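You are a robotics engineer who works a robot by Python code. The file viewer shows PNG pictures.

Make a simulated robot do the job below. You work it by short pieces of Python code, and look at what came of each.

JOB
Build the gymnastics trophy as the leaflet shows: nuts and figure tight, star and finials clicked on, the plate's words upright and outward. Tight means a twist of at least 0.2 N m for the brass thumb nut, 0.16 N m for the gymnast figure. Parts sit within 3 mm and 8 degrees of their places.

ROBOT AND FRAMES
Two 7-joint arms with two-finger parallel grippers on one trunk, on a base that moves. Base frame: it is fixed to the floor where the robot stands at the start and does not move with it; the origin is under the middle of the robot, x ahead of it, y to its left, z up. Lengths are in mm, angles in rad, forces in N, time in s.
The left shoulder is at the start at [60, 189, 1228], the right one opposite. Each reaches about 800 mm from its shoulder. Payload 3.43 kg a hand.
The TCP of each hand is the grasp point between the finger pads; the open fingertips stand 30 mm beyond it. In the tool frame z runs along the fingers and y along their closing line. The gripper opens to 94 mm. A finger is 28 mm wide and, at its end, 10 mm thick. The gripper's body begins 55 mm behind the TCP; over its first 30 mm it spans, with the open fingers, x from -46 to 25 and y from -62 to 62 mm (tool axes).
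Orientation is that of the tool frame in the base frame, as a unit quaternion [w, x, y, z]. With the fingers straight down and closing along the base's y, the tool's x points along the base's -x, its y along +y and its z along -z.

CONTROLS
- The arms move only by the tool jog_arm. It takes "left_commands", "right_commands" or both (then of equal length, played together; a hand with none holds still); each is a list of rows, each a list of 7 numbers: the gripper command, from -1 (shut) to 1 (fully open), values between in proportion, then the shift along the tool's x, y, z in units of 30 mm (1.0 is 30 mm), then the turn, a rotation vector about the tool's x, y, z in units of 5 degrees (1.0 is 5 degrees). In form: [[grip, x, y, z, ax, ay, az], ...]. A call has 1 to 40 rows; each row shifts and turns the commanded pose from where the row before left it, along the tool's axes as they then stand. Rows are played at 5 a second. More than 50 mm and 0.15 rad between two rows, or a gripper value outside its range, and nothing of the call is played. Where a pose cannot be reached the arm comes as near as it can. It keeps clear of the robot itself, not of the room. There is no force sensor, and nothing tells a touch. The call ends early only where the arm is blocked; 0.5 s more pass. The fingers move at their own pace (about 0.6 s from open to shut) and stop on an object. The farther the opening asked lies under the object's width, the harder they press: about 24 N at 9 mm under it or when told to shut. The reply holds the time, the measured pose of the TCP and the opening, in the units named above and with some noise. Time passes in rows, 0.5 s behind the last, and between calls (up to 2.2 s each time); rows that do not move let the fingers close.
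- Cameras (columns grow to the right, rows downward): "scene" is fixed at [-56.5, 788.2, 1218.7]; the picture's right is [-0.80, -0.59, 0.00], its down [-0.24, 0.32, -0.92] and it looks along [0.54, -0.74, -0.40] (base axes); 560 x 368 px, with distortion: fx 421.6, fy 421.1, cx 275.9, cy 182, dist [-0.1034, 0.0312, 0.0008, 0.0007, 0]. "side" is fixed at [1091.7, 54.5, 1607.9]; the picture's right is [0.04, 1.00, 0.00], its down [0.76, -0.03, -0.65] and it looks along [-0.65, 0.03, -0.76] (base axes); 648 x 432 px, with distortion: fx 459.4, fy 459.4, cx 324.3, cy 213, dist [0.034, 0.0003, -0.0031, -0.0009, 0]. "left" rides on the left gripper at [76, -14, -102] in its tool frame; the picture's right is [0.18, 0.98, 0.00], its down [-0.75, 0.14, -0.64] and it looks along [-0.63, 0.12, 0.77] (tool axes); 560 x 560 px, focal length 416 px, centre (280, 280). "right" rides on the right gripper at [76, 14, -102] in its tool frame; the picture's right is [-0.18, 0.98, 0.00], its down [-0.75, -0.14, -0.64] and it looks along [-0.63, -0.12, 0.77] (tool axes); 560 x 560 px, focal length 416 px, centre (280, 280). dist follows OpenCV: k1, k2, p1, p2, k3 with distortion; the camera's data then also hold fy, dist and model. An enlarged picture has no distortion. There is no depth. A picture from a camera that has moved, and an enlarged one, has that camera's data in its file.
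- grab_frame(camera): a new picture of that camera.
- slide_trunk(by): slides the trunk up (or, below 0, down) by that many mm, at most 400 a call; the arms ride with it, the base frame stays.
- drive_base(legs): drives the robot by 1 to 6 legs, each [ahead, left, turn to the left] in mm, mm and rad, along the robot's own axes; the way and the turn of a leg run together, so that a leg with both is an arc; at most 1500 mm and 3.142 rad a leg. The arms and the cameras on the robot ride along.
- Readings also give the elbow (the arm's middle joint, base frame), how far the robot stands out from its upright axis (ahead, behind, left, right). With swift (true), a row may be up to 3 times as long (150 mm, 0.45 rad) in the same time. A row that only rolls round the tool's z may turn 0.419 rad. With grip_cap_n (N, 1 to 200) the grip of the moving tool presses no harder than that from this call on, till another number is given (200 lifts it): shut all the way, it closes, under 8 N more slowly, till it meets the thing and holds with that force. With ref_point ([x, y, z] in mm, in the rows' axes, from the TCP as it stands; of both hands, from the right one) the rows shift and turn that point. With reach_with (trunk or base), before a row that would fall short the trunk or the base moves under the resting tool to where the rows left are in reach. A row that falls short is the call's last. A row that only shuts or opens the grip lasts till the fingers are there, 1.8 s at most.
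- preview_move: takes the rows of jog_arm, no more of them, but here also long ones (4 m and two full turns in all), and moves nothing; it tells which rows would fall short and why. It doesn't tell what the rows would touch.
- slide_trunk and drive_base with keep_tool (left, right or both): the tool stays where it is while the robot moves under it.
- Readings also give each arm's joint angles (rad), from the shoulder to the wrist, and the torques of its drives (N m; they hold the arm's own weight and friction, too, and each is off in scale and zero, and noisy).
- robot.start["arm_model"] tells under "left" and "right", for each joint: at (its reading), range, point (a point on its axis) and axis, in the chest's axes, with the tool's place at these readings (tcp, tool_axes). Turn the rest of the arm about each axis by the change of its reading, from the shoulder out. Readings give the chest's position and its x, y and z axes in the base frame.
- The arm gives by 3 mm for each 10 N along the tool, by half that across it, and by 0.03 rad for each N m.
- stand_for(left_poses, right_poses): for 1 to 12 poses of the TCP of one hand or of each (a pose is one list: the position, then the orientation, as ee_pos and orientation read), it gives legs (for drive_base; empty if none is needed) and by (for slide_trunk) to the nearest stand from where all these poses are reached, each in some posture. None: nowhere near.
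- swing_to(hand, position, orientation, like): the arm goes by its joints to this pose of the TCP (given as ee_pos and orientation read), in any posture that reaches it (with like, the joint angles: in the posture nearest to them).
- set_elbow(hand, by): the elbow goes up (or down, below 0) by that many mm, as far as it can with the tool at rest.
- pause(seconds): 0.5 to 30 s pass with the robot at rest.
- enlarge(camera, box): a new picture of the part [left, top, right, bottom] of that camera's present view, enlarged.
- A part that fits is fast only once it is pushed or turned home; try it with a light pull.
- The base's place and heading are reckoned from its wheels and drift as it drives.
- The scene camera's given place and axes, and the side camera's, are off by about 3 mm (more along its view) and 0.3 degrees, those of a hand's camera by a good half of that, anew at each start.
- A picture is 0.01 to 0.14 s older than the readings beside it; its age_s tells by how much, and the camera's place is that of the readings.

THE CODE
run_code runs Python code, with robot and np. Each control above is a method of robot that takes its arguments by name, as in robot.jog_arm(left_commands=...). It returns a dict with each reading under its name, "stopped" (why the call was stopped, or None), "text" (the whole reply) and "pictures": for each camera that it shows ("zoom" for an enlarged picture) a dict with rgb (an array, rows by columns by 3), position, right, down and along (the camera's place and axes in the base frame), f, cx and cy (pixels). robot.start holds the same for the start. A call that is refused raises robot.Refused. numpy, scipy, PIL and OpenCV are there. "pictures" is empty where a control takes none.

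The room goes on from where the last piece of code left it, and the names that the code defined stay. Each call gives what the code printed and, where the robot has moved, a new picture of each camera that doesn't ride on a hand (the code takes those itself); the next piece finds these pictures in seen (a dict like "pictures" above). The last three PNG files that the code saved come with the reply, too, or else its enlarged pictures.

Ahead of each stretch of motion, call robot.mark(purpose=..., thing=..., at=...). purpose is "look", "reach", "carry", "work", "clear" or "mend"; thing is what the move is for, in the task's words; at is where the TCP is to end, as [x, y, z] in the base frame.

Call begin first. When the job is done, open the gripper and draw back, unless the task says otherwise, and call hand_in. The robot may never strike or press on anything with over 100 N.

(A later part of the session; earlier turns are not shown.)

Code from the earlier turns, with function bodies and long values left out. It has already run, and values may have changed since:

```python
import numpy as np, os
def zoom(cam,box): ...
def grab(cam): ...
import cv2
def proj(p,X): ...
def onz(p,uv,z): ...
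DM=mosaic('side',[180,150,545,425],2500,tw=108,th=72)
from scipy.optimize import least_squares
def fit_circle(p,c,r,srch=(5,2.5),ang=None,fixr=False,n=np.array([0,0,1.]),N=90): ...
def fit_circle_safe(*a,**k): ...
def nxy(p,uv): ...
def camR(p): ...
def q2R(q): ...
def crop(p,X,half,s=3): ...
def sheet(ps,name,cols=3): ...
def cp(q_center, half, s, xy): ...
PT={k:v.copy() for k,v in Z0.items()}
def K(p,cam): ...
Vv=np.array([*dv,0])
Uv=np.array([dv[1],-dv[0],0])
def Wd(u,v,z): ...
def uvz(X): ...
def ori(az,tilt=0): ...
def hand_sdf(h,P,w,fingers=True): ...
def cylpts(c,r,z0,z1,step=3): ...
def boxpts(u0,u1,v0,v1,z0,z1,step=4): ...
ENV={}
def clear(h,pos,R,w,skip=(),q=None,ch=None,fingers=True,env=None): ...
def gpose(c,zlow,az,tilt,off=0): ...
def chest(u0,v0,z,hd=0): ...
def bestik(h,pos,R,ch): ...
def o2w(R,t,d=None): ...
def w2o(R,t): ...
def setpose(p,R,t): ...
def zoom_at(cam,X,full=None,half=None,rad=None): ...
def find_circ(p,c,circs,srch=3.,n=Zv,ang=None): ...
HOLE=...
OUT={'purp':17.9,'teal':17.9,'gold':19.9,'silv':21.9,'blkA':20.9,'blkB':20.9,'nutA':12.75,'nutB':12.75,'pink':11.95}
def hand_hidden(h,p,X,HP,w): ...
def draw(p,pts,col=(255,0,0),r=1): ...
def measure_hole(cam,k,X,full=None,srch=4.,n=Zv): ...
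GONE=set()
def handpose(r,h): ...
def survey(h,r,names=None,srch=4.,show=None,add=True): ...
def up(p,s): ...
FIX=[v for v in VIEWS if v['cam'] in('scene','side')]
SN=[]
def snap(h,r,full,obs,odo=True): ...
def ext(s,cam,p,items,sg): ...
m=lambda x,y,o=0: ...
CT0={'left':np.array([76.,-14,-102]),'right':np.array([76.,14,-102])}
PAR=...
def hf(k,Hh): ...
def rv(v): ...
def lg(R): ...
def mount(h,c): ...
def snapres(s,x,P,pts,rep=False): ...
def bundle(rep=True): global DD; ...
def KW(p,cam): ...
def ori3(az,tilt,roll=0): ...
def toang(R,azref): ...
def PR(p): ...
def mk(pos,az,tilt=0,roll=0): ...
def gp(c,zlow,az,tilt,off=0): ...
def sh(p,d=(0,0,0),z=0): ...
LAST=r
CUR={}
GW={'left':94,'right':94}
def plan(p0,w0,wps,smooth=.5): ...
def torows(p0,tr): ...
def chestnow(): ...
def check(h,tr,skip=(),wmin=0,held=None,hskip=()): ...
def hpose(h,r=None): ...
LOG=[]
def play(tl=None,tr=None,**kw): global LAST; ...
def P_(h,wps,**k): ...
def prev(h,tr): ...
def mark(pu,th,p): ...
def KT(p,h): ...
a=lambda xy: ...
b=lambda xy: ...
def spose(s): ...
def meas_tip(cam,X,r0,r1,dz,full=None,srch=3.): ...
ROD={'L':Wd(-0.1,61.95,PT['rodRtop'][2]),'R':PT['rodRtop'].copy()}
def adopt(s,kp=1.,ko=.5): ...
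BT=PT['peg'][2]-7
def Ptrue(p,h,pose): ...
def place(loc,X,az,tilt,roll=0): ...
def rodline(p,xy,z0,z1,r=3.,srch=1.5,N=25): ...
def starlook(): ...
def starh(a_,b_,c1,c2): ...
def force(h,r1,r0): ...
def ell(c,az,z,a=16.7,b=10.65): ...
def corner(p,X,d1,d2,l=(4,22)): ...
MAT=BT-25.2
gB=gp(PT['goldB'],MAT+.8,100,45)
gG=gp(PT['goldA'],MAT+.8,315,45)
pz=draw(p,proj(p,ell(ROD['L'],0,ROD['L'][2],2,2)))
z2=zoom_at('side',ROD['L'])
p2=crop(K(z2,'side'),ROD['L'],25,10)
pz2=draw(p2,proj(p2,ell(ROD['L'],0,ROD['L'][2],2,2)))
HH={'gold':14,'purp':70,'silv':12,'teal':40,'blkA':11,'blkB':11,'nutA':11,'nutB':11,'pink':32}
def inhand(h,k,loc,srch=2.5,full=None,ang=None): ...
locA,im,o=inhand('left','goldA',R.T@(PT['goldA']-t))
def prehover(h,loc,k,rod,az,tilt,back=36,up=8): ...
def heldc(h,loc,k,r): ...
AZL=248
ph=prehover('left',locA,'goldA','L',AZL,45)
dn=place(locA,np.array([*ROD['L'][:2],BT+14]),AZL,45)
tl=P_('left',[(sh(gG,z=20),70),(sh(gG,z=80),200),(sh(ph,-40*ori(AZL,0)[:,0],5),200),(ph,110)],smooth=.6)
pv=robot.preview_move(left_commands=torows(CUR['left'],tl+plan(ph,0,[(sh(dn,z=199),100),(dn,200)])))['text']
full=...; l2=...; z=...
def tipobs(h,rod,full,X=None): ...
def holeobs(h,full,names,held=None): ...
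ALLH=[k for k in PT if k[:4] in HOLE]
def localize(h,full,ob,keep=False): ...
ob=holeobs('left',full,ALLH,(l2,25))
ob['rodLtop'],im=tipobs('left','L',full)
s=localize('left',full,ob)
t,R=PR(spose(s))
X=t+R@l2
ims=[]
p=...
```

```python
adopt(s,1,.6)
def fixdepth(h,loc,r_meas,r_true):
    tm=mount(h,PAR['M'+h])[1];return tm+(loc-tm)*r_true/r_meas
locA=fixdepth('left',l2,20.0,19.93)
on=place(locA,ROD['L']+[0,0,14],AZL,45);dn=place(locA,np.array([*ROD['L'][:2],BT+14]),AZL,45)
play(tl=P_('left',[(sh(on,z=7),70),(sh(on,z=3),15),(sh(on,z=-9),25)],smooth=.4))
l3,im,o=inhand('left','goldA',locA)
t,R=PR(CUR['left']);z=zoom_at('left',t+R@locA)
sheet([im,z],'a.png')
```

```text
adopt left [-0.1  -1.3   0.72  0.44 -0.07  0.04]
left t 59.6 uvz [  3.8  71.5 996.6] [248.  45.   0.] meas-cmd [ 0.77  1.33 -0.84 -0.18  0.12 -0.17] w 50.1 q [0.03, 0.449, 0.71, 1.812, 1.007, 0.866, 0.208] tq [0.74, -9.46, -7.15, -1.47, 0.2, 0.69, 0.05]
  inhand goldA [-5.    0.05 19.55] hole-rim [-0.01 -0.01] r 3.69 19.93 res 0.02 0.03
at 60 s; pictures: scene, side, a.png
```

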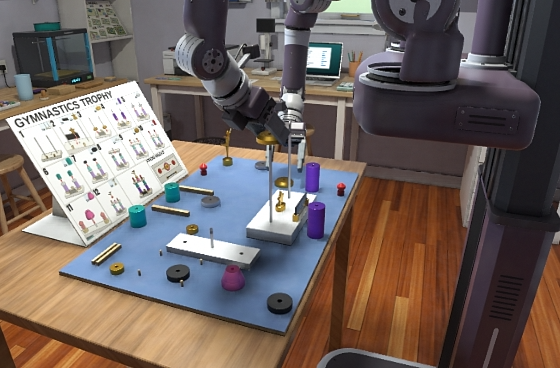

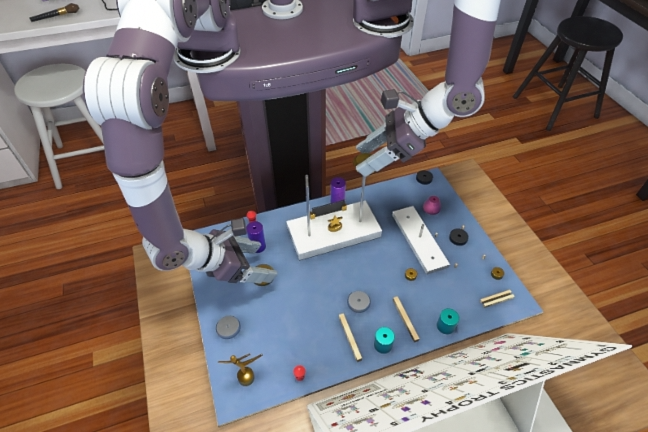

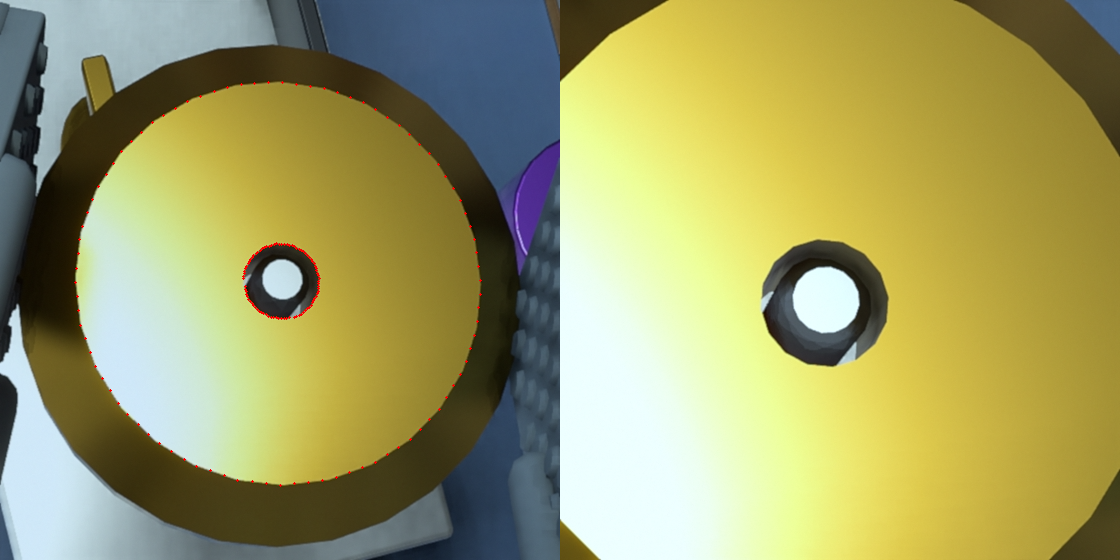

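```python
full=grab('left');ob=holeobs('left',full,ALLH,(locA,25));ob['rodLtop'],im=tipobs('left','L',full)
s=localize('left',full,ob);print((spose(s)-CUR['left']).round(2))
t,R=PR(spose(s));X=t+R@l3;print(uvz(X),uvz(ROD['L']))
ims=[]
for cam in('scene','side'):
    p=crop(K(zoom_at(cam,X),cam),X,90,3);ims.append(draw(draw(draw(draw(p,proj(p,ell(X,0,X[2],20,20))),proj(p,ell(X,0,X[2]-14,25,25))),proj(p,ell(X,0,X[2],3.7,3.7))),proj(p,ell(ROD['L'],0,950,3,3)),(0,255,0)))
sheet(ims,'a.png')
```

```text
tip d [-1.   -0.93] r 2.02 res 0.01
left dx [ 0.0025 -0.0017  0.    ] [-0.12 -0.31  0.11] cam [-0.06 -0.01  0.4 ] err [0.01]
[ 0.64  1.03 -0.73 -0.08  0.02 -0.07]
[  0.76085289  62.75891801 978.55764575] [ -0.1         61.95       974.28055319]
at 60 s; pictures: a.png
```

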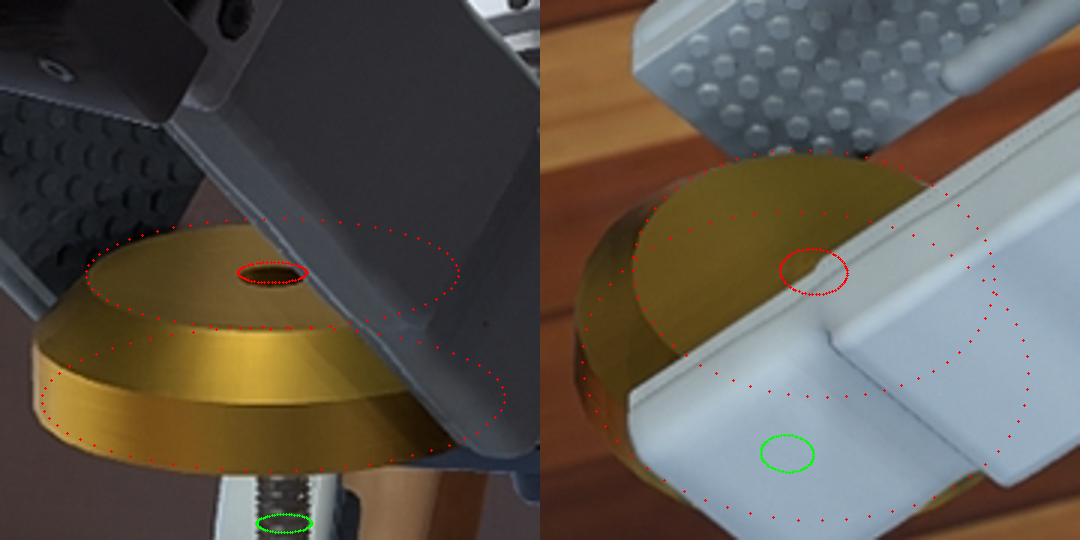

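```python
ERR={('left','L'):np.array([.64,1.03,-.73])}
e_=ERR['left','L']*[1,1,0]
tl=P_('left',[(sh(on,-e_,-20),40),(sh(dn,-e_,14),120),(sh(dn,-e_,0),30)],smooth=.4)
play(tl=tl)
X=np.array([*ROD['L'][:2],BT+14])
sheet([grab('left'),zoom_at('scene',X),zoom_at('side',ROD['L']-[0,0,30])],'a.png')
l3,im,o=inhand('left','goldA',locA)
```

```text
left t 62.4 uvz [  2.9  70.7 815. ] [248.  45.   0.] meas-cmd [ 0.11  2.57  0.4  -0.05 -0.07 -0.06] w 50.1 q [0.031, 1.056, 0.782, 1.339, 1.182, 0.771, -0.047] tq [1.26, -11.03, -4.83, -0.03, -0.15, 0.28, 0.12]
  inhand goldA [-4.79  0.08 19.75] hole-rim [-0.06 -0.08] r 3.75 19.92 res 0.02 0.02
at 62 s; pictures: scene, side, a.png
```

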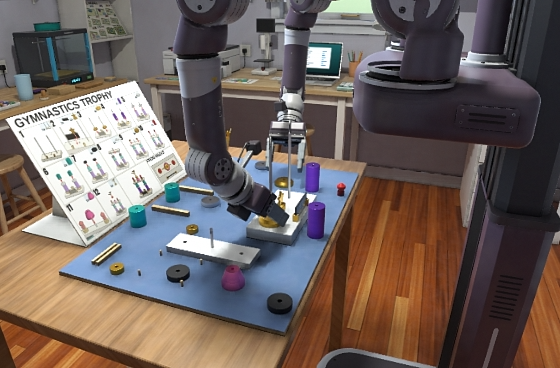

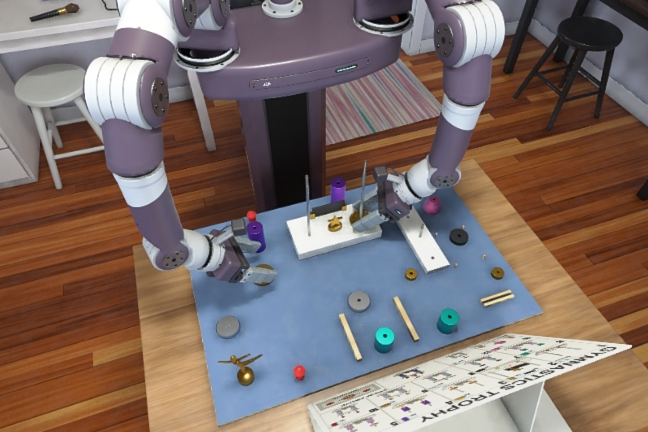

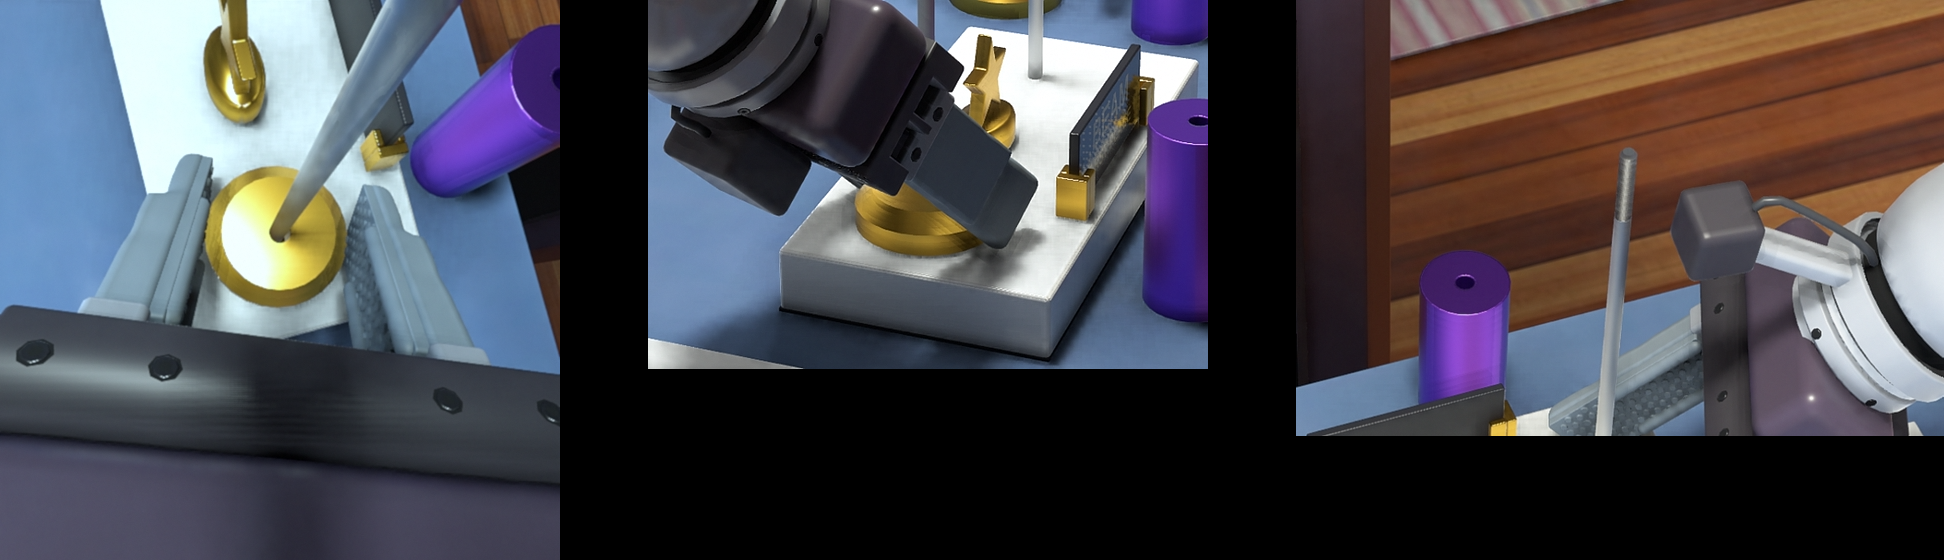

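```python
def look(h,names=None,held=None,keep=False):
    full=grab(h);ob=holeobs(h,full,names or ALLH,held);s=localize(h,full,ob,keep);e=spose(s)-CUR[h];print(' err',h,e.round(2));return e
def back(p,d): return sh(p,-d*PR(p)[1][:,2])
def stack(rod,k,r_,z0):
    ENV[k]=cylpts(ROD[rod],r_,z0,z0+HH[k[:4]]);GONE.add(k)
stack('L','goldA',25.5,BT)
eR=look('right')
for az in(270,280,290): print(az,{k:clear('left',*PR(gp(PT['purpA'],MAT+46,az,45)),52,env={k:ENV[k]})[0] for k in('slots','plate','rodL','goldA')})
gPA=gp(PT['purpA'],MAT+46,275,45)
c=CUR['left'].copy()
tl=[(c,62)]+plan(c,62,[(back(c,25),70),(back(c,75),150),(mk(Wd(-55,135,890),266,45),170,54),(sh(gPA,40*Vv,42),150),(sh(gPA,z=32),100)],smooth=.5);check('left',tl,skip=('base',))
```

```text
purpB d [ 0.53 -0.14] r 3.86 res 0.04 sc 2.6 True
   goldB d [ 0.54 -0.08] r 3.69 res 0.02 sc 3.5 True
right dx [-0.0014 -0.0016 -0.0005] [-0.33 -0.24 -0.62] cam [ 0.75  0.61 -0.54] err [0.07 0.03]
 err right [-0.37  0.01  0.12  0.05 -0.04  0.16]
270 {'slots': 5.8, 'plate': 6.4, 'rodL': 39.3, 'goldA': 35.3}
280 {'slots': 6.3, 'plate': 4.9, 'rodL': 48.3, 'goldA': 34.2}
290 {'slots': 10.3, 'plate': 4.2, 'rodL': 52.4, 'goldA': 34.6}
left 14 rows; ik err 0.0 margin 0.08 [ 0.01  0.53  1.42  1.59  2.    0.88 -0.52] {'goldA': (5.0, 'tip', 0), 'purpA': (11.9, 'tip', 13)}
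at 62 s; pictures: 334_zoom.png, 335_zoom.png
```

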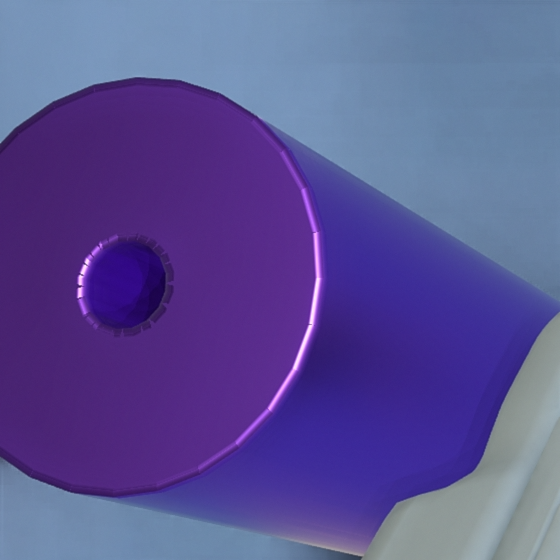

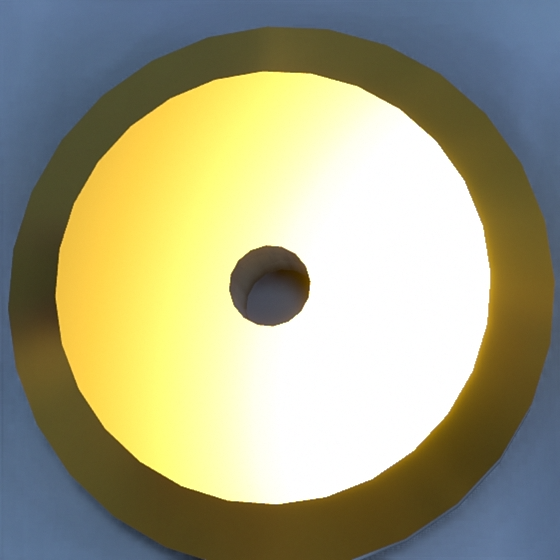

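```python
mark('clear','gold cap',sh(gPA,z=32));play(tl=tl)
mark('reach','gold cap',gB)
g=sh(gB,-eR[:3]*[1,1,0]);play(tr=P_('right',[(sh(g,z=10),70),(g,40)],smooth=.4)+[(g,0)])
GONE.add('goldB');t,R=PR(CUR['right']);locB,im,o=inhand('right','goldB',R.T@(PT['goldB']-t));locB=fixdepth('right',locB,o['r'],19.93);print(locB)
AZR=112
ph=prehover('right',locB,'goldB','R',AZR,45,back=37);dn=place(locB,np.array([*ROD['R'][:2],BT+14]),AZR,45)
print({k:clear('right',*PR(dn),62,env={k:ENV[k]}) for k in('slots','plate','star','purpB','rodR')})
tr=P_('right',[(sh(g,z=20),70),(sh(g,z=80),200),(sh(ph,-35*ori(AZR,0)[:,0],5),200),(ph,110)],smooth=.6)
check('right',tr,skip=('goldB',),wmin=50,held=heldc('right',locB,'goldB',25))
pv=robot.preview_move(right_commands=torows(CUR['right'],tr+plan(ph,0,[(sh(dn,z=199),100),(dn,200)])))['text'];print(pv)
sheet([im],'a.png')
```

```text
left t 66.0 uvz [-93.7  52.3 867.6] [275.  45.   0.] meas-cmd [ 0.12  3.76 -0.36 -0.14  0.03  0.17] w 54.3 q [0.017, 0.571, 1.37, 1.614, 2.004, 0.894, -0.546] tq [0.38, -7.26, -3.48, 1.89, -0.3, 0.79, 0.06]
right t 68.2 uvz [  56.6 -197.7  790.4] [100.  45.   0.] meas-cmd [-1.4  -0.13  1.24 -0.08 -0.31 -0.06] w 50.5 q [0.454, 1.342, 0.403, 1.304, 0.88, 0.84, 0.099] tq [-0.09, -14.11, -6.67, -1.2, 0.05, 1.03, 0.01]
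  inhand goldB [-4.57 -0.04 20.67] hole-rim [-0.03  0.01] r 3.68 19.84 res 0.02 0.03
[-4.93568668 -0.10902117 21.23087173]
{'slots': (13.4, 'slots', 'tip'), 'plate': (18.3, 'plate', 'tip'), 'star': (21.1, 'star', 'tip'), 'purpB': (17.3, 'purpB', 'rail'), 'rodR': (8.9, 'rodR', 'cam')}
right 12 rows; ik err 0.0 margin 0.05 [0.18 0.76 0.08 2.15 0.9  0.87 0.16] {'purpB': (24.7, 'tip', 3), 'held-rodR': (11.9, 11)}
every row is in reach
at 68 s; pictures: scene, side, a.png
```

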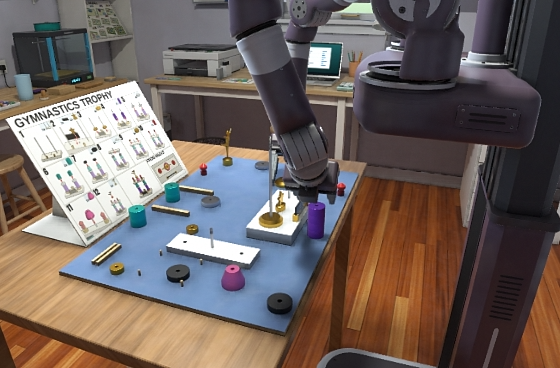

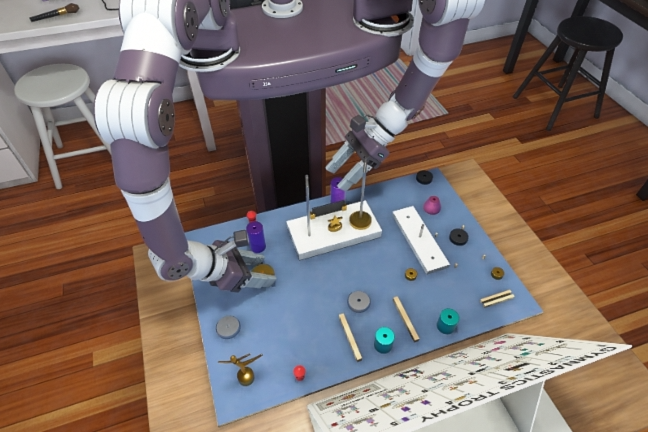

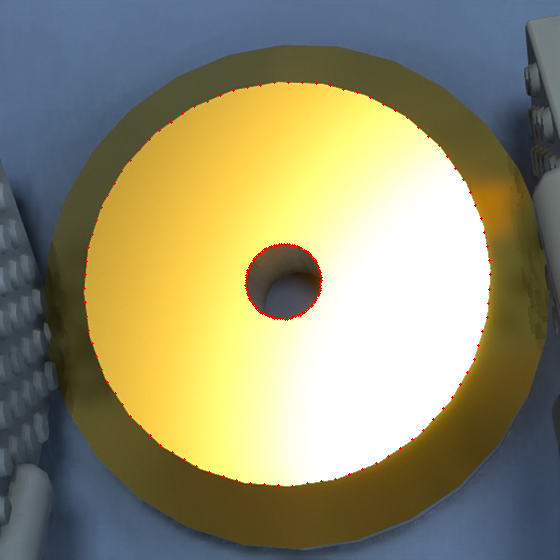

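```python
def rodcheck(rod,cams=('scene','side')):
    ims=[]
    for cam in cams:
        p=crop(K(zoom_at(cam,ROD[rod]),cam),ROD[rod],20,7);ims.append(draw(p,proj(p,ell(ROD[rod],0,ROD[rod][2],2,2))[::3]))
    return ims
ims=rodcheck('R')
mark('carry','gold cap',dn);play(tr=tr)
def atrod(h,k,loc,rod,rr):
    full=grab(h);l,im,o=inhand(h,k,loc,full=full);ob=holeobs(h,full,ALLH,(l,rr));ob['rod%stop'%rod],im2=tipobs(h,rod,full)
    s=localize(h,full,ob);e=spose(s)-CUR[h];print(' err',e.round(2));return l,e,[cv2.resize(i['rgb'],(280,280)) for i in(im,im2)]
l2,e,i2=atrod('right','goldB',locB,'R',25)
sheet(ims+i2,'a.png',4)
```

```text
right t 70.9 uvz [  18.2 -107.  1014.8] [112.  45.   0.] meas-cmd [ 0.39 -1.41  0.62 -0.09  0.03 -0.17] w 50.5 q [0.192, 0.562, 0.445, 1.937, 0.862, 0.902, 0.209] tq [0.17, -11.66, -6.98, -1.49, 0.29, 0.9, -0.02]
  inhand goldB [-4.93 -0.13 21.23] hole-rim [-0. -0.] r 3.73 19.93 res 0.02 0.03
   purpA d [0.12 0.61] r 3.82 res 0.04 sc 3.4 True
   silvA d [0.35 1.2 ] r 3.72 res 0.02 sc 3.1 True
   nutA d [0.13 1.36] r 3.42 res 0.04 sc 3.5 True
  tip d [0.48 0.77] r 1.99 res 0.01
right dx [ 0.002  -0.001   0.0025] [-0.65  0.53 -0.61] cam [-0.1  -0.19 -0.7 ] err [0.12 0.03 0.12 0.03]
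 err [-0.25 -0.88  0.01 -0.11 -0.03  0.01]
at 71 s; pictures: scene, side, a.png
```

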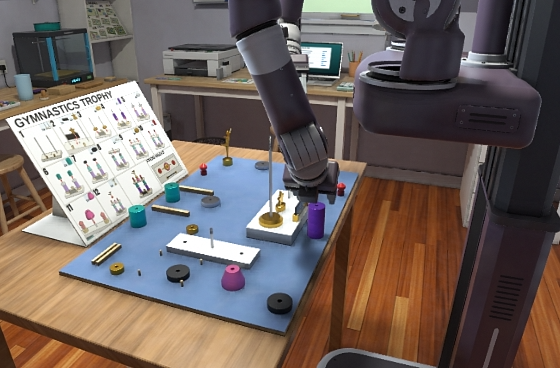

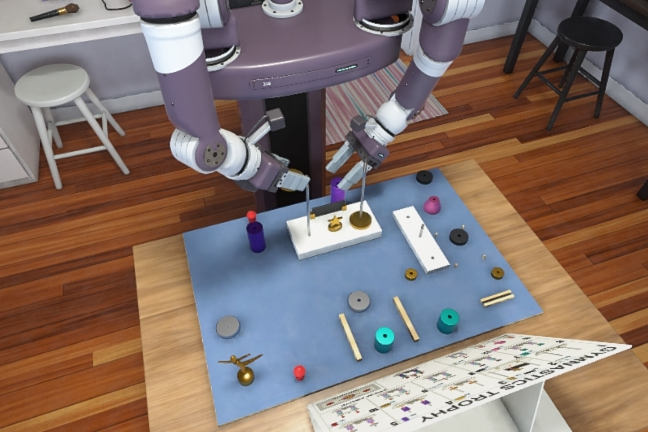

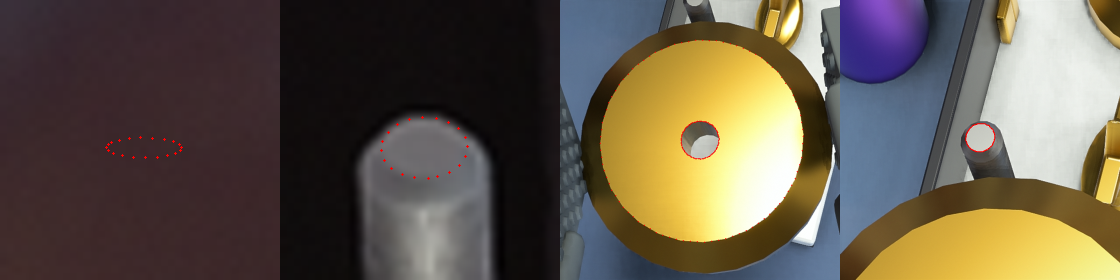

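```python
def engage(h,k,loc,rod,az,tilt,e,depth=9):
    on=sh(place(loc,ROD[rod]+[0,0,HH[k[:4]]],az,tilt),-e[:3])
    wp=[(sh(on,z=7),70),(sh(on,z=3),15),(sh(on,z=-depth),25)]
    play(**{'tl' if h=='left' else 'tr':P_(h,wp,smooth=.4)});return on
def centring(h,k,loc,rod):
    full=grab(h);l,im,o=inhand(h,k,loc,full=full);ob={'rod%stop'%rod:None};ob['rod%stop'%rod],im2=tipobs(h,rod,full)
    ob.update(holeobs(h,full,ALLH,(l,25)))
    s=localize(h,full,ob);e=spose(s)-CUR[h];t,R=PR(spose(s));off=t+R@l-ROD[rod];print(' err',e.round(2),'off',off.round(2));sheet([cv2.resize(im2['rgb'],(280,280))],'a.png');return e,off
on=engage('right','goldB',locB,'R',AZR,45,.7*e)
e2,off=centring('right','goldB',locB,'R')
```

```text
right t 73.0 uvz [  4.7 -72.2 997.8] [112.  45.   0.] meas-cmd [-1.03  0.47  0.22 -0.09  0.03 -0.17] w 50.5 q [0.082, 0.564, 0.51, 1.953, 1.018, 0.84, 0.136] tq [-0.8, -11.44, -6.71, -0.86, 0.21, 0.92, -0.04]
  inhand goldB [-4.93 -0.12 21.23] hole-rim [-0.02 -0.  ] r 3.72 19.93 res 0.03 0.03
  tip d [ 0.41 -0.68] r 1.99 res 0.01
   purpA d [ 0.11 -0.93] r 3.86 res 0.03 sc 3.3 True
   dh2 d [-0.29 -1.02] r 3.95 res 0.02 sc 3.5 True
right dx [ 0.0011 -0.0004  0.0013] [ 0.48 -0.01  0.03] cam [ 1.33  0.3  -0.35] err [0.03 0.04 0.01]
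 err [-0.54  0.46  0.25 -0.1   0.01 -0.07] off [-0.34  1.1   5.25]
at 73 s; pictures: scene, side, a.png
```

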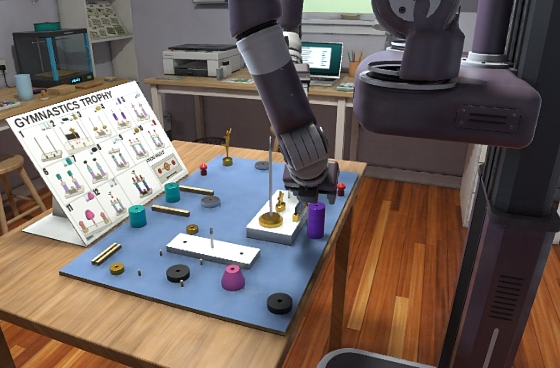

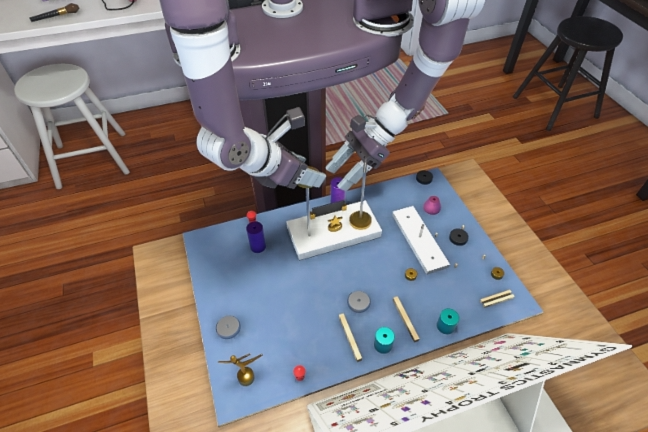

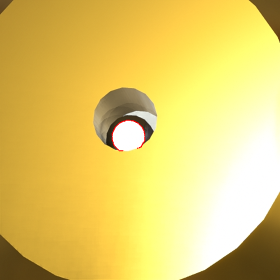

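```python
for h,c,e_,r_ in LOG: print(h,r_['clock'],r_['chest position'],r_['robot x, y, heading'],r_['trunk travel left (down, up)'],e_[:3].round(1))
eL=look('left');print(hpose('left')-CUR['left'])
sheet(rodcheck('L'),'a.png')
```

```text
left 7.9 [137.9, 20.8, 1228.0] [132.3, 16.5, 0.303] [-800.0, 190.0] [-0.3  0.9  0.7]
left 9.9 [138.1, 20.8, 1228.0] [132.3, 16.5, 0.303] [-800.0, 190.0] [-0.4 -0.7  1.3]
left 15.6 [136.1, 18.6, 1225.0] [132.3, 16.5, 0.303] [-800.0, 190.0] [-0.8 -1.9  0.2]
left 17.2 [135.9, 18.4, 1225.0] [132.3, 16.5, 0.303] [-800.0, 190.0] [1.1 1.2 0.2]
left 19.6 [136.5, 20.3, 1227.3] [132.3, 16.5, 0.303] [-800.0, 190.0] [-0.1 -0.6 -0.2]
left 27.4 [137.7, 21.6, 1227.0] [132.3, 16.5, 0.303] [-800.0, 190.0] [1.  1.1 0.7]
right 27.4 [137.7, 21.6, 1227.0] [132.3, 16.5, 0.303] [-800.0, 190.0] [ 1.5  0.6 -0.8]
right 30.1 [137.8, 21.6, 1227.0] [132.3, 16.5, 0.303] [-800.0, 190.0] [-1.2 -0.7  1.1]
right 35.6 [137.0, 21.4, 1227.0] [132.3, 16.5, 0.303] [-800.0, 190.0] [-0.8  0.3  1. ]
right 37.3 [136.7, 21.7, 1227.0] [132.3, 16.5, 0.303] [-800.0, 190.0] [1.  0.3 1.5]
right 38.3 [136.1, 20.3, 1227.3] [132.3, 16.4, 0.303] [-800.0, 190.0] [1.1 0.5 5.7]
right 39.4 [137.4, 21.9, 1227.8] [132.3, 16.5, 0.303] [-800.0, 190.0] [ 0.4 -0.3  1.6]
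right 40.8 [137.4, 21.8, 1227.8] [132.3, 16.5, 0.303] [-800.0, 190.0] [ 0.6 -2.2 -0.5]
right 43.0 [135.6, 21.3, 1227.6] [132.2, 16.5, 0.303] [-800.0, 190.0] [ 0.  -0.2  7.1]
right 43.9 [136.8, 22.3, 1227.2] [132.3, 16.5, 0.303] [-800.0, 190.0] [-0.1 -0.2  0.2]
right 45.2 [137.3, 22.1, 1227.4] [132.3, 16.4, 0.303] [-800.0, 190.0] [-0.7  0.2  0.2]
right 50.7 [138.7, 20.5, 1226.9] [132.3, 16.5, 0.303] [-800.0, 190.0] [-0.7 -1.   0.9]
left 53.1 [138.8, 20.5, 1226.9] [132.3, 16.5, 0.303] [-799.0, 191.0] [ 2.3 -0.9  0.7]
left 57.2 [138.5, 20.5, 1226.9] [132.3, 16.5, 0.303] [-799.0, 191.0] [ 0.7 -0.7  1.8]
left 59.6 [138.3, 20.1, 1226.9] [132.3, 16.5, 0.303] [-799.0, 191.0] [ 0.8  1.3 -0.8]
left 62.4 [138.1, 19.8, 1227.7] [132.3, 16.5, 0.303] [-799.0, 191.0] [0.1 2.6 0.4]
left 66.0 [137.6, 19.7, 1227.6] [132.3, 16.5, 0.303] [-799.0, 191.0] [ 0.1  3.8 -0.4]
right 68.2 [137.6, 19.6, 1227.6] [132.3, 16.5, 0.303] [-799.0, 191.0] [-1.4 -0.1  1.2]
right 70.9 [136.5, 20.4, 1229.5] [132.3, 16.5, 0.303] [-799.0, 191.0] [ 0.4 -1.4  0.6]
right 73.0 [136.6, 20.2, 1229.5] [132.3, 16.5, 0.303] [-799.0, 191.0] [-1.   0.5  0.2]
   purpA d [-2.13 -1.76] r 3.88 res 0.03 sc 3.0 False
left dx [-0.0011 -0.001   0.0009] [-0.07 -1.59 -0.04] cam [ 0.05 -0.18  0.34] err []
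 err left [ 0.03  2.27 -0.3  -0.06  0.19  0.13]
[ 0.11754868  3.85591643 -0.2578957   0.01782128  0.25380024  0.13688628]
at 73 s; pictures: a.png
```

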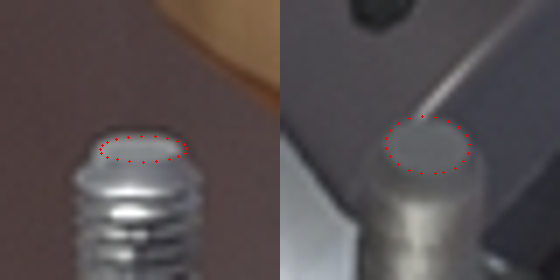

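```python
def purploc(h,k,full=None):
    full=full or grab(h);X=PT[k];z=zoom_at(h,X,full,rad=25);p=Ptrue(z,h,CUR[h]);c,s_=find_circ(p,X,[(HOLE[k[:4]],0),(OUT[k[:4]],0)],4);sc=p['f']/((c-p['position'])@p['along'])
    o=fit_circle(p,c,OUT[k[:4]],srch=(.6*sc,.35*sc));print('  ',k,'rim d',(o['c']-X)[:2].round(2),'r %.3f res %.2f'%(o['r'],o['res']));return o,draw(p,o['E'])
purploc('left','purpA')
e_=np.array([-.45,.5,0]);dn=place(locB,np.array([*ROD['R'][:2],BT+14]),AZR,45);on=place(locB,ROD['R']+[0,0,14],AZR,45)
play(tr=P_('right',[(sh(on,-e_,-20),40),(sh(dn,-e_,14),120),(sh(dn,-e_,-.3),30)],smooth=.4))
purploc('left','purpA')
l3,im,o=inhand('right','goldB',locB)
play(tl=[(CUR['left'].copy(),GW['left'])])
o,im2=purploc('left','purpA')
sheet([zoom_at('side',np.array([*ROD['R'][:2],BT+14])),im2],'a.png')
```

```text
purpA rim d [-1.38 -2.2 ] r 17.364 res 0.03
right t 75.9 uvz [  4.6 -73.3 815.8] [112.  45.   0.] meas-cmd [-1.41  0.19  1.15 -0.05 -0.02 -0.07] w 50.5 q [0.089, 1.126, 0.63, 1.466, 1.18, 0.752, -0.106] tq [-0.62, -12.94, -5.54, 0.1, -0.01, 0.71, -0.07]
   purpA rim d [-1.43 -2.46] r 17.366 res 0.03
  inhand goldB [-4.93 -0.13 21.24] hole-rim [-0.05  0.03] r 3.75 19.92 res 0.01 0.02
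left t 76.7 uvz [-93.7  52.3 867.6] [275.  45.   0.] meas-cmd [ 2.21  2.14 -0.96  0.02  0.25  0.14] w 54.3 q [0.016, 0.574, 1.37, 1.611, 2.005, 0.895, -0.545] tq [0.46, -6.75, -3.55, 1.46, -0.33, 0.77, 0.04]
   purpA rim d [-1.49 -2.15] r 17.434 res 0.03
at 77 s; pictures: scene, side, a.png
```

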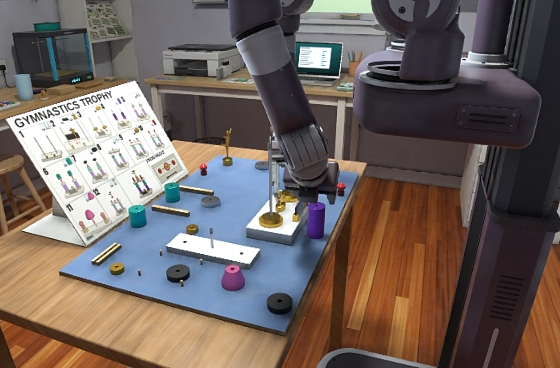

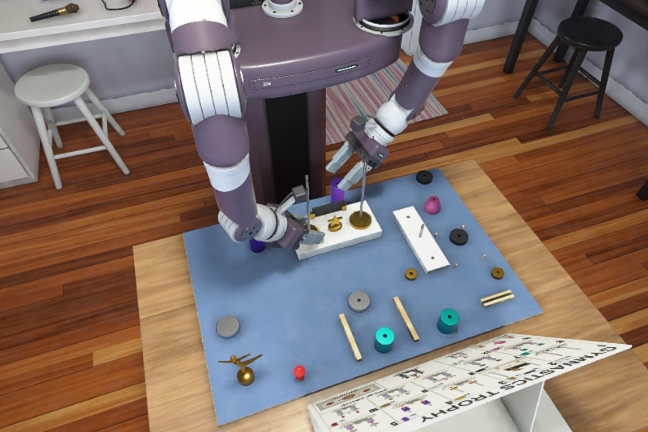

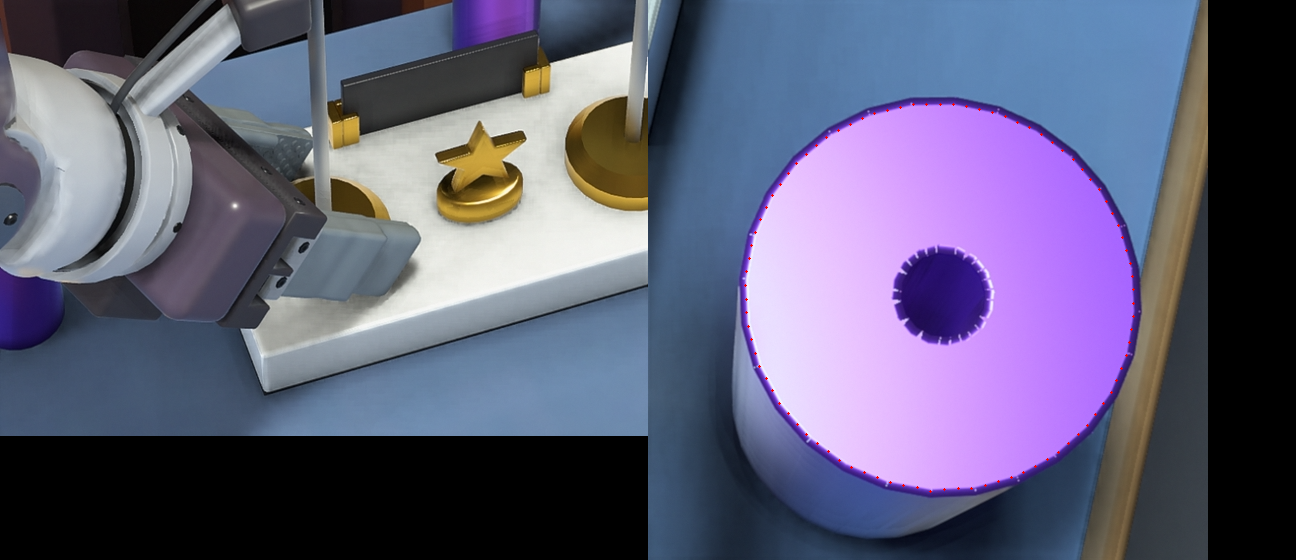

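```python
stack('R','goldB',25.5,BT)
gPB=gp(PT['purpB'],MAT+46,90,45)
c=CUR['right'].copy()
tr=[(c,62)]+plan(c,62,[(back(c,25),70),(back(c,95),150),(sh(gPB,z=48),150,54),(sh(gPB,z=32),80)],smooth=.5);check('right',tr,skip=('base',))
mark('clear','gold cap',sh(gPB,z=32));play(tr=tr)
CUR['left'][:3]+=[.9,1.6,-.3]
e_=np.array([.6,.55,0]);g=sh(gPA,-e_)
mark('reach','purple column',g)
play(tl=P_('left',[(sh(g,z=20),60),(g,50)],smooth=.4)+[(g,0)])
GONE.add('purpA');t,R=PR(CUR['left']);locA,im,o=inhand('left','purpA',R.T@(PT['purpA']-t));print(R.T@(PT['purpA']-t))
sheet([im,zoom_at('side',PT['purpA'])],'a.png')
```

```text
right 12 rows; ik err 0.0 margin 0.19 [ 0.6   1.17  0.25  2.    1.25  0.66 -0.36] {'goldB': (5.4, 'tip', 0), 'purpB': (12.0, 'tip', 11)}
right t 79.7 uvz [ -25.8 -188.9  867.6] [90. 45.  0.] meas-cmd [-0.19  0.4  -1.36  0.07  0.11 -0.18] w 54.5 q [0.606, 0.899, 0.733, 1.682, 1.141, 0.698, -0.23] tq [-0.62, -12.02, -5.32, 0.71, 0.01, 0.76, -0.02]
left t 81.9 uvz [-94.4  51.9 835.6] [275.  45.   0.] meas-cmd [ 1.49  0.2  -0.66  0.04  0.18 -0.22] w 34.4 q [0.003, 0.709, 1.386, 1.473, 2.018, 0.904, -0.548] tq [0.73, -7.39, -3.06, 1.41, 0.02, 0.38, -0.04]
  inhand purpA [ 2.    0.17 12.09] hole-rim [-0.08 -0.09] r 3.83 17.92 res 0.02 0.03
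[ 2.75326059 -0.76098812 12.83833501]
at 82 s; pictures: scene, side, a.png
```

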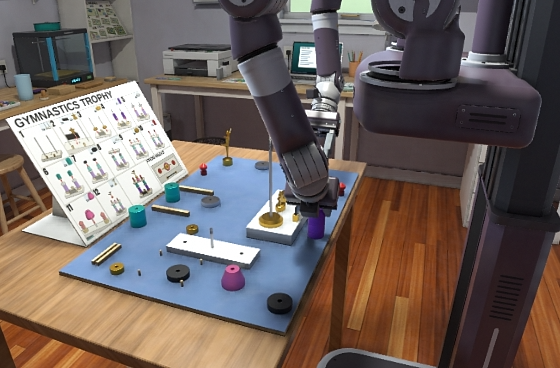

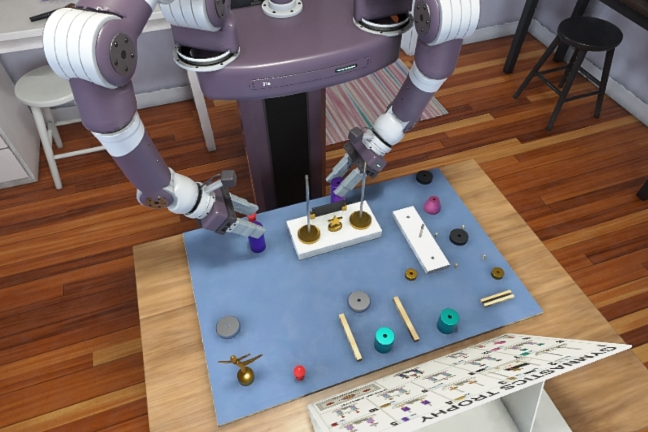

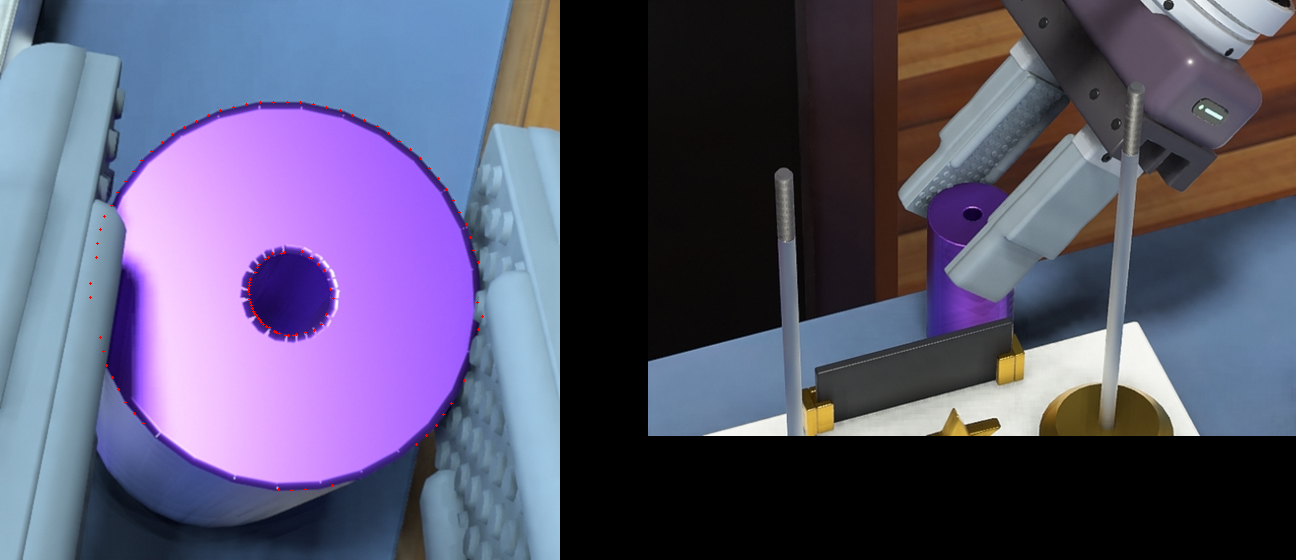

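```python
def over(loc,k,rod,az,tilt,up): return place(loc,ROD[rod]+[0,0,HH[k[:4]]+up],az,tilt)
def cylaxis(X,z0,z1,r_,cams=('scene','side'),srch=2.):
    A=[];b=[];ims=[]
    for cam in cams:
        p=K(zoom_at(cam,np.array([X[0],X[1],(z0+z1)/2])),cam);n,o=rodline(p,X,z0,z1,r_,srch,12)
        ok=np.abs(o[:,1]-2*r_)<.7;print('   ',cam,'off %.2f sd %.2f wid %.2f n %d'%(np.median(o[:,0]),o[:,0].std(),np.median(o[:,1]),ok.sum()))
        A.append(n[:2]);b.append(np.median(o[ok,0]) if ok.any() else np.nan);ims.append(crop(p,np.array([X[0],X[1],z0]),70,2))
    return np.linalg.solve(A,b) if len(cams)==2 else (A,b),ims
AZ=270;hv=over(locA,'purpA','L',AZ,45,5)
tl=P_('left',[(sh(g,z=25),80),(sh(g,15*Uv+15*Vv,120),210),(sh(hv,-45*Uv,14),210),(sh(hv,z=16),110),(hv,45)],smooth=.6)
check('left',tl,skip=('purpA',),wmin=35,held=heldc('left',locA,'purpA',18))
dn=place(locA,np.array([*ROD['L'][:2],BT+84]),AZ,45)
pv=robot.preview_move(left_commands=torows(CUR['left'],tl+plan(hv,0,[(dn,200)])))['text'];print(pv)
if 'every row' in pv:
    mark('carry','purple column',dn);play(tl=tl)
    full=grab('left');l2,im,o=inhand('left','purpA',locA,full=full);ob=holeobs('left',full,ALLH,(l2,22))
    s=localize('left',full,ob);e=spose(s)-CUR['left'];t,R=PR(spose(s));print('err',e.round(2),'off',(t+R@l2-ROD['L']).round(2))
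    d,ims=cylaxis(ROD['L'],ROD['L'][2]+9,ROD['L'][2]+24,17.95);d2,_=cylaxis(ROD['L'],ROD['L'][2]-50,ROD['L'][2]-34,3);print('fixed',d,d2)
    sheet(ims+[cv2.resize(full['rgb'],(280,280))],'a.png')
```

```text
left 14 rows; ik err 0.0 margin 0.07 [0.09 0.26 0.57 2.18 1.35 0.81 0.18] {'slots': (13.4, 'tip', 0), 'plate': (15.1, 'tip', 1), 'held-rodL': (4.7, 13)}
every row is in reach
left t 84.9 uvz [   0.1   71.9 1056.4] [270.  45.   0.] meas-cmd [ 1.12 -1.6  -0.41 -0.08  0.18  0.05] w 34.4 q [0.079, 0.208, 0.648, 2.136, 1.344, 0.812, 0.204] tq [0.6, -7.83, -6.4, -1.2, 0.17, 0.81, 0.05]
  inhand purpA [ 2.04  0.19 12.12] hole-rim [-0.02 -0.05] r 3.80 17.94 res 0.02 0.02
   purpB d [-0.66  1.15] r 3.82 res 0.03 sc 3.3 True
   silvA d [-0.28  1.68] r 3.71 res 0.01 sc 3.5 True
left dx [ 0.0015 -0.0014 -0.0006] [-0.62  0.34 -0.62] cam [-0.04  0.66 -0.22] err [0.11 0.04]
err [ 0.5  -1.25 -1.04  0.    0.1   0.09] off [ 0.52 -1.31 73.98]
    scene off 0.21 sd 0.09 wid 35.77 n 12
    side off 0.82 sd 0.03 wid 35.84 n 12
    scene off 0.15 sd 0.04 wid 5.72 n 12
    side off -0.00 sd 0.02 wid 6.10 n 12
fixed [ 1.02629771 -1.00045205] [ 0.21681901 -0.03308672]
at 85 s; pictures: scene, side, a.png
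```

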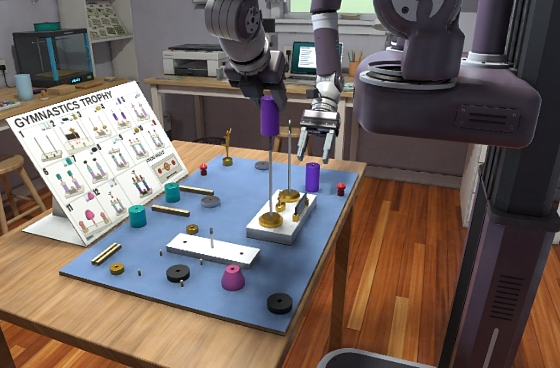

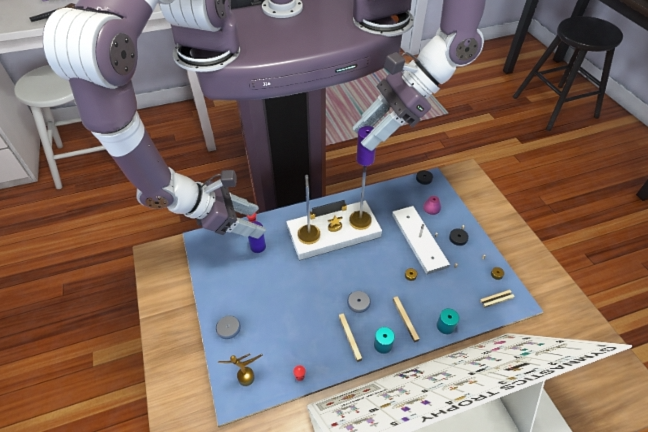

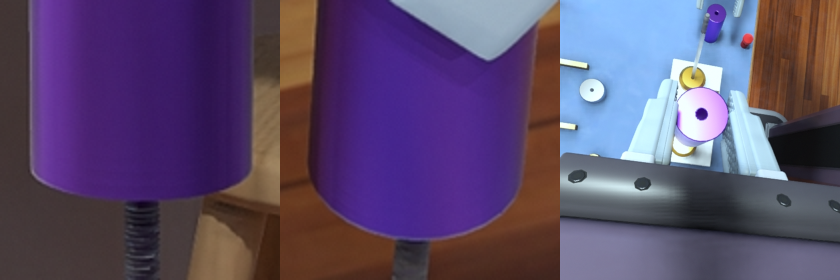

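```python
c=sh(CUR['left'],[-.7,1.1,0])
play(tl=P_('left',[(sh(c,z=-1),8),(sh(c,z=-14),22)],smooth=.3))
d,ims=cylaxis(ROD['L'],ROD['L'][2]-6,ROD['L'][2]+9,17.95);d2,_=cylaxis(ROD['L'],ROD['L'][2]-60,ROD['L'][2]-40,3);print('fixed',d,d2)
l3,im,o=inhand('left','purpA',locA)
sheet(ims,'a.png')
```

```text
left t 86.3 uvz [  -0.3   73.2 1042.4] [270.  45.   0.] meas-cmd [ 1.14 -0.59 -1.01 -0.08  0.18  0.05] w 34.4 q [0.086, 0.241, 0.682, 2.107, 1.372, 0.803, 0.152] tq [0.6, -8.05, -6.35, -1.0, 0.16, 0.82, 0.02]
    scene off 0.66 sd 0.04 wid 35.86 n 12
    side off -0.74 sd 0.02 wid 35.72 n 12
    scene off 0.14 sd 0.05 wid 5.76 n 12
    side off -0.01 sd 0.02 wid 6.09 n 12
fixed [0.29879635 0.70247563] [ 0.19071978 -0.0184197 ]
  inhand purpA [ 2.04  0.19 12.12] hole-rim [-0.02 -0.04] r 3.80 17.94 res 0.03 0.02
at 86 s; pictures: scene, side, a.png
```

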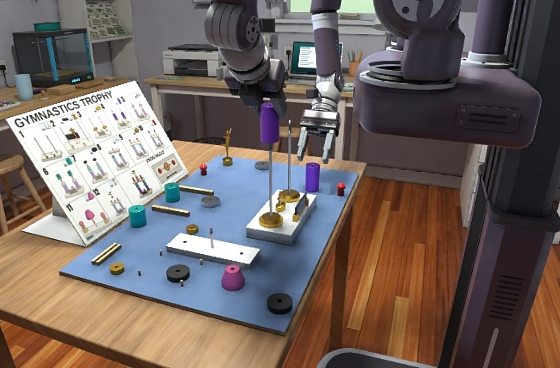

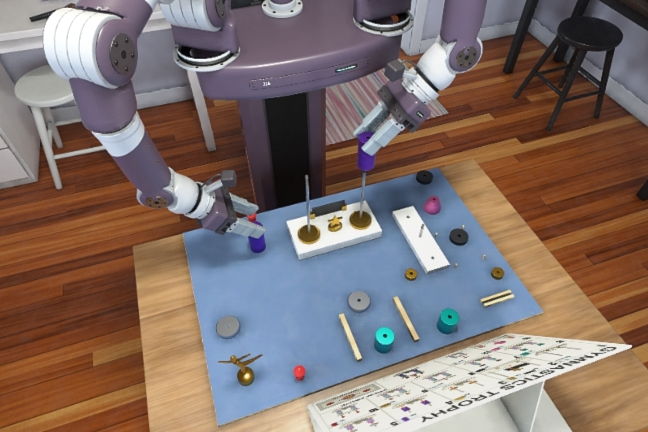

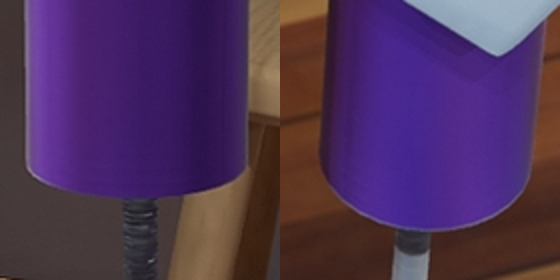

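```python
c=sh(CUR['left'],[-.1,-.6,0]);d_=c.copy();d_[2]=dn[2];d_[:2]+=[-.3,-.4]
play(tl=P_('left',[(sh(c,z=-10),40),(sh(d_,z=12),110),(sh(d_,z=-.3),30)],smooth=.4))
X=np.array([*ROD['L'][:2],BT+40]);l3,im,o=inhand('left','purpA',locA)
eR=look('right');purploc('right','purpB')
sheet([zoom_at('scene',X),zoom_at('side',X)],'a.png')
```

```text
left t 88.9 uvz [ -1.   72.3 874.5] [270.  45.   0.] meas-cmd [ 0.53 -1.19  0.12  0.01  0.29  0.26] w 34.4 q [0.084, 0.757, 0.934, 1.63, 1.665, 0.791, -0.26] tq [0.53, -6.84, -2.94, 1.72, -0.58, -0.15, 0.0]
  inhand purpA [ 2.04  0.14 12.13] hole-rim [ 0.05 -0.  ] r 3.82 17.93 res 0.02 0.02
   purpB d [-0.92  0.45] r 4.02 res 0.04 sc 2.9 False
right dx [-0.0005  0.0008  0.0001] [-0.19 -0.06  0.03] cam [ 0.48 -0.46  1.08] err []
 err right [-0.28  0.53 -1.13  0.09 -0.05 -0.09]
   purpB rim d [-0.62  0.18] r 17.457 res 0.02
at 89 s; pictures: scene, side, a.png
```

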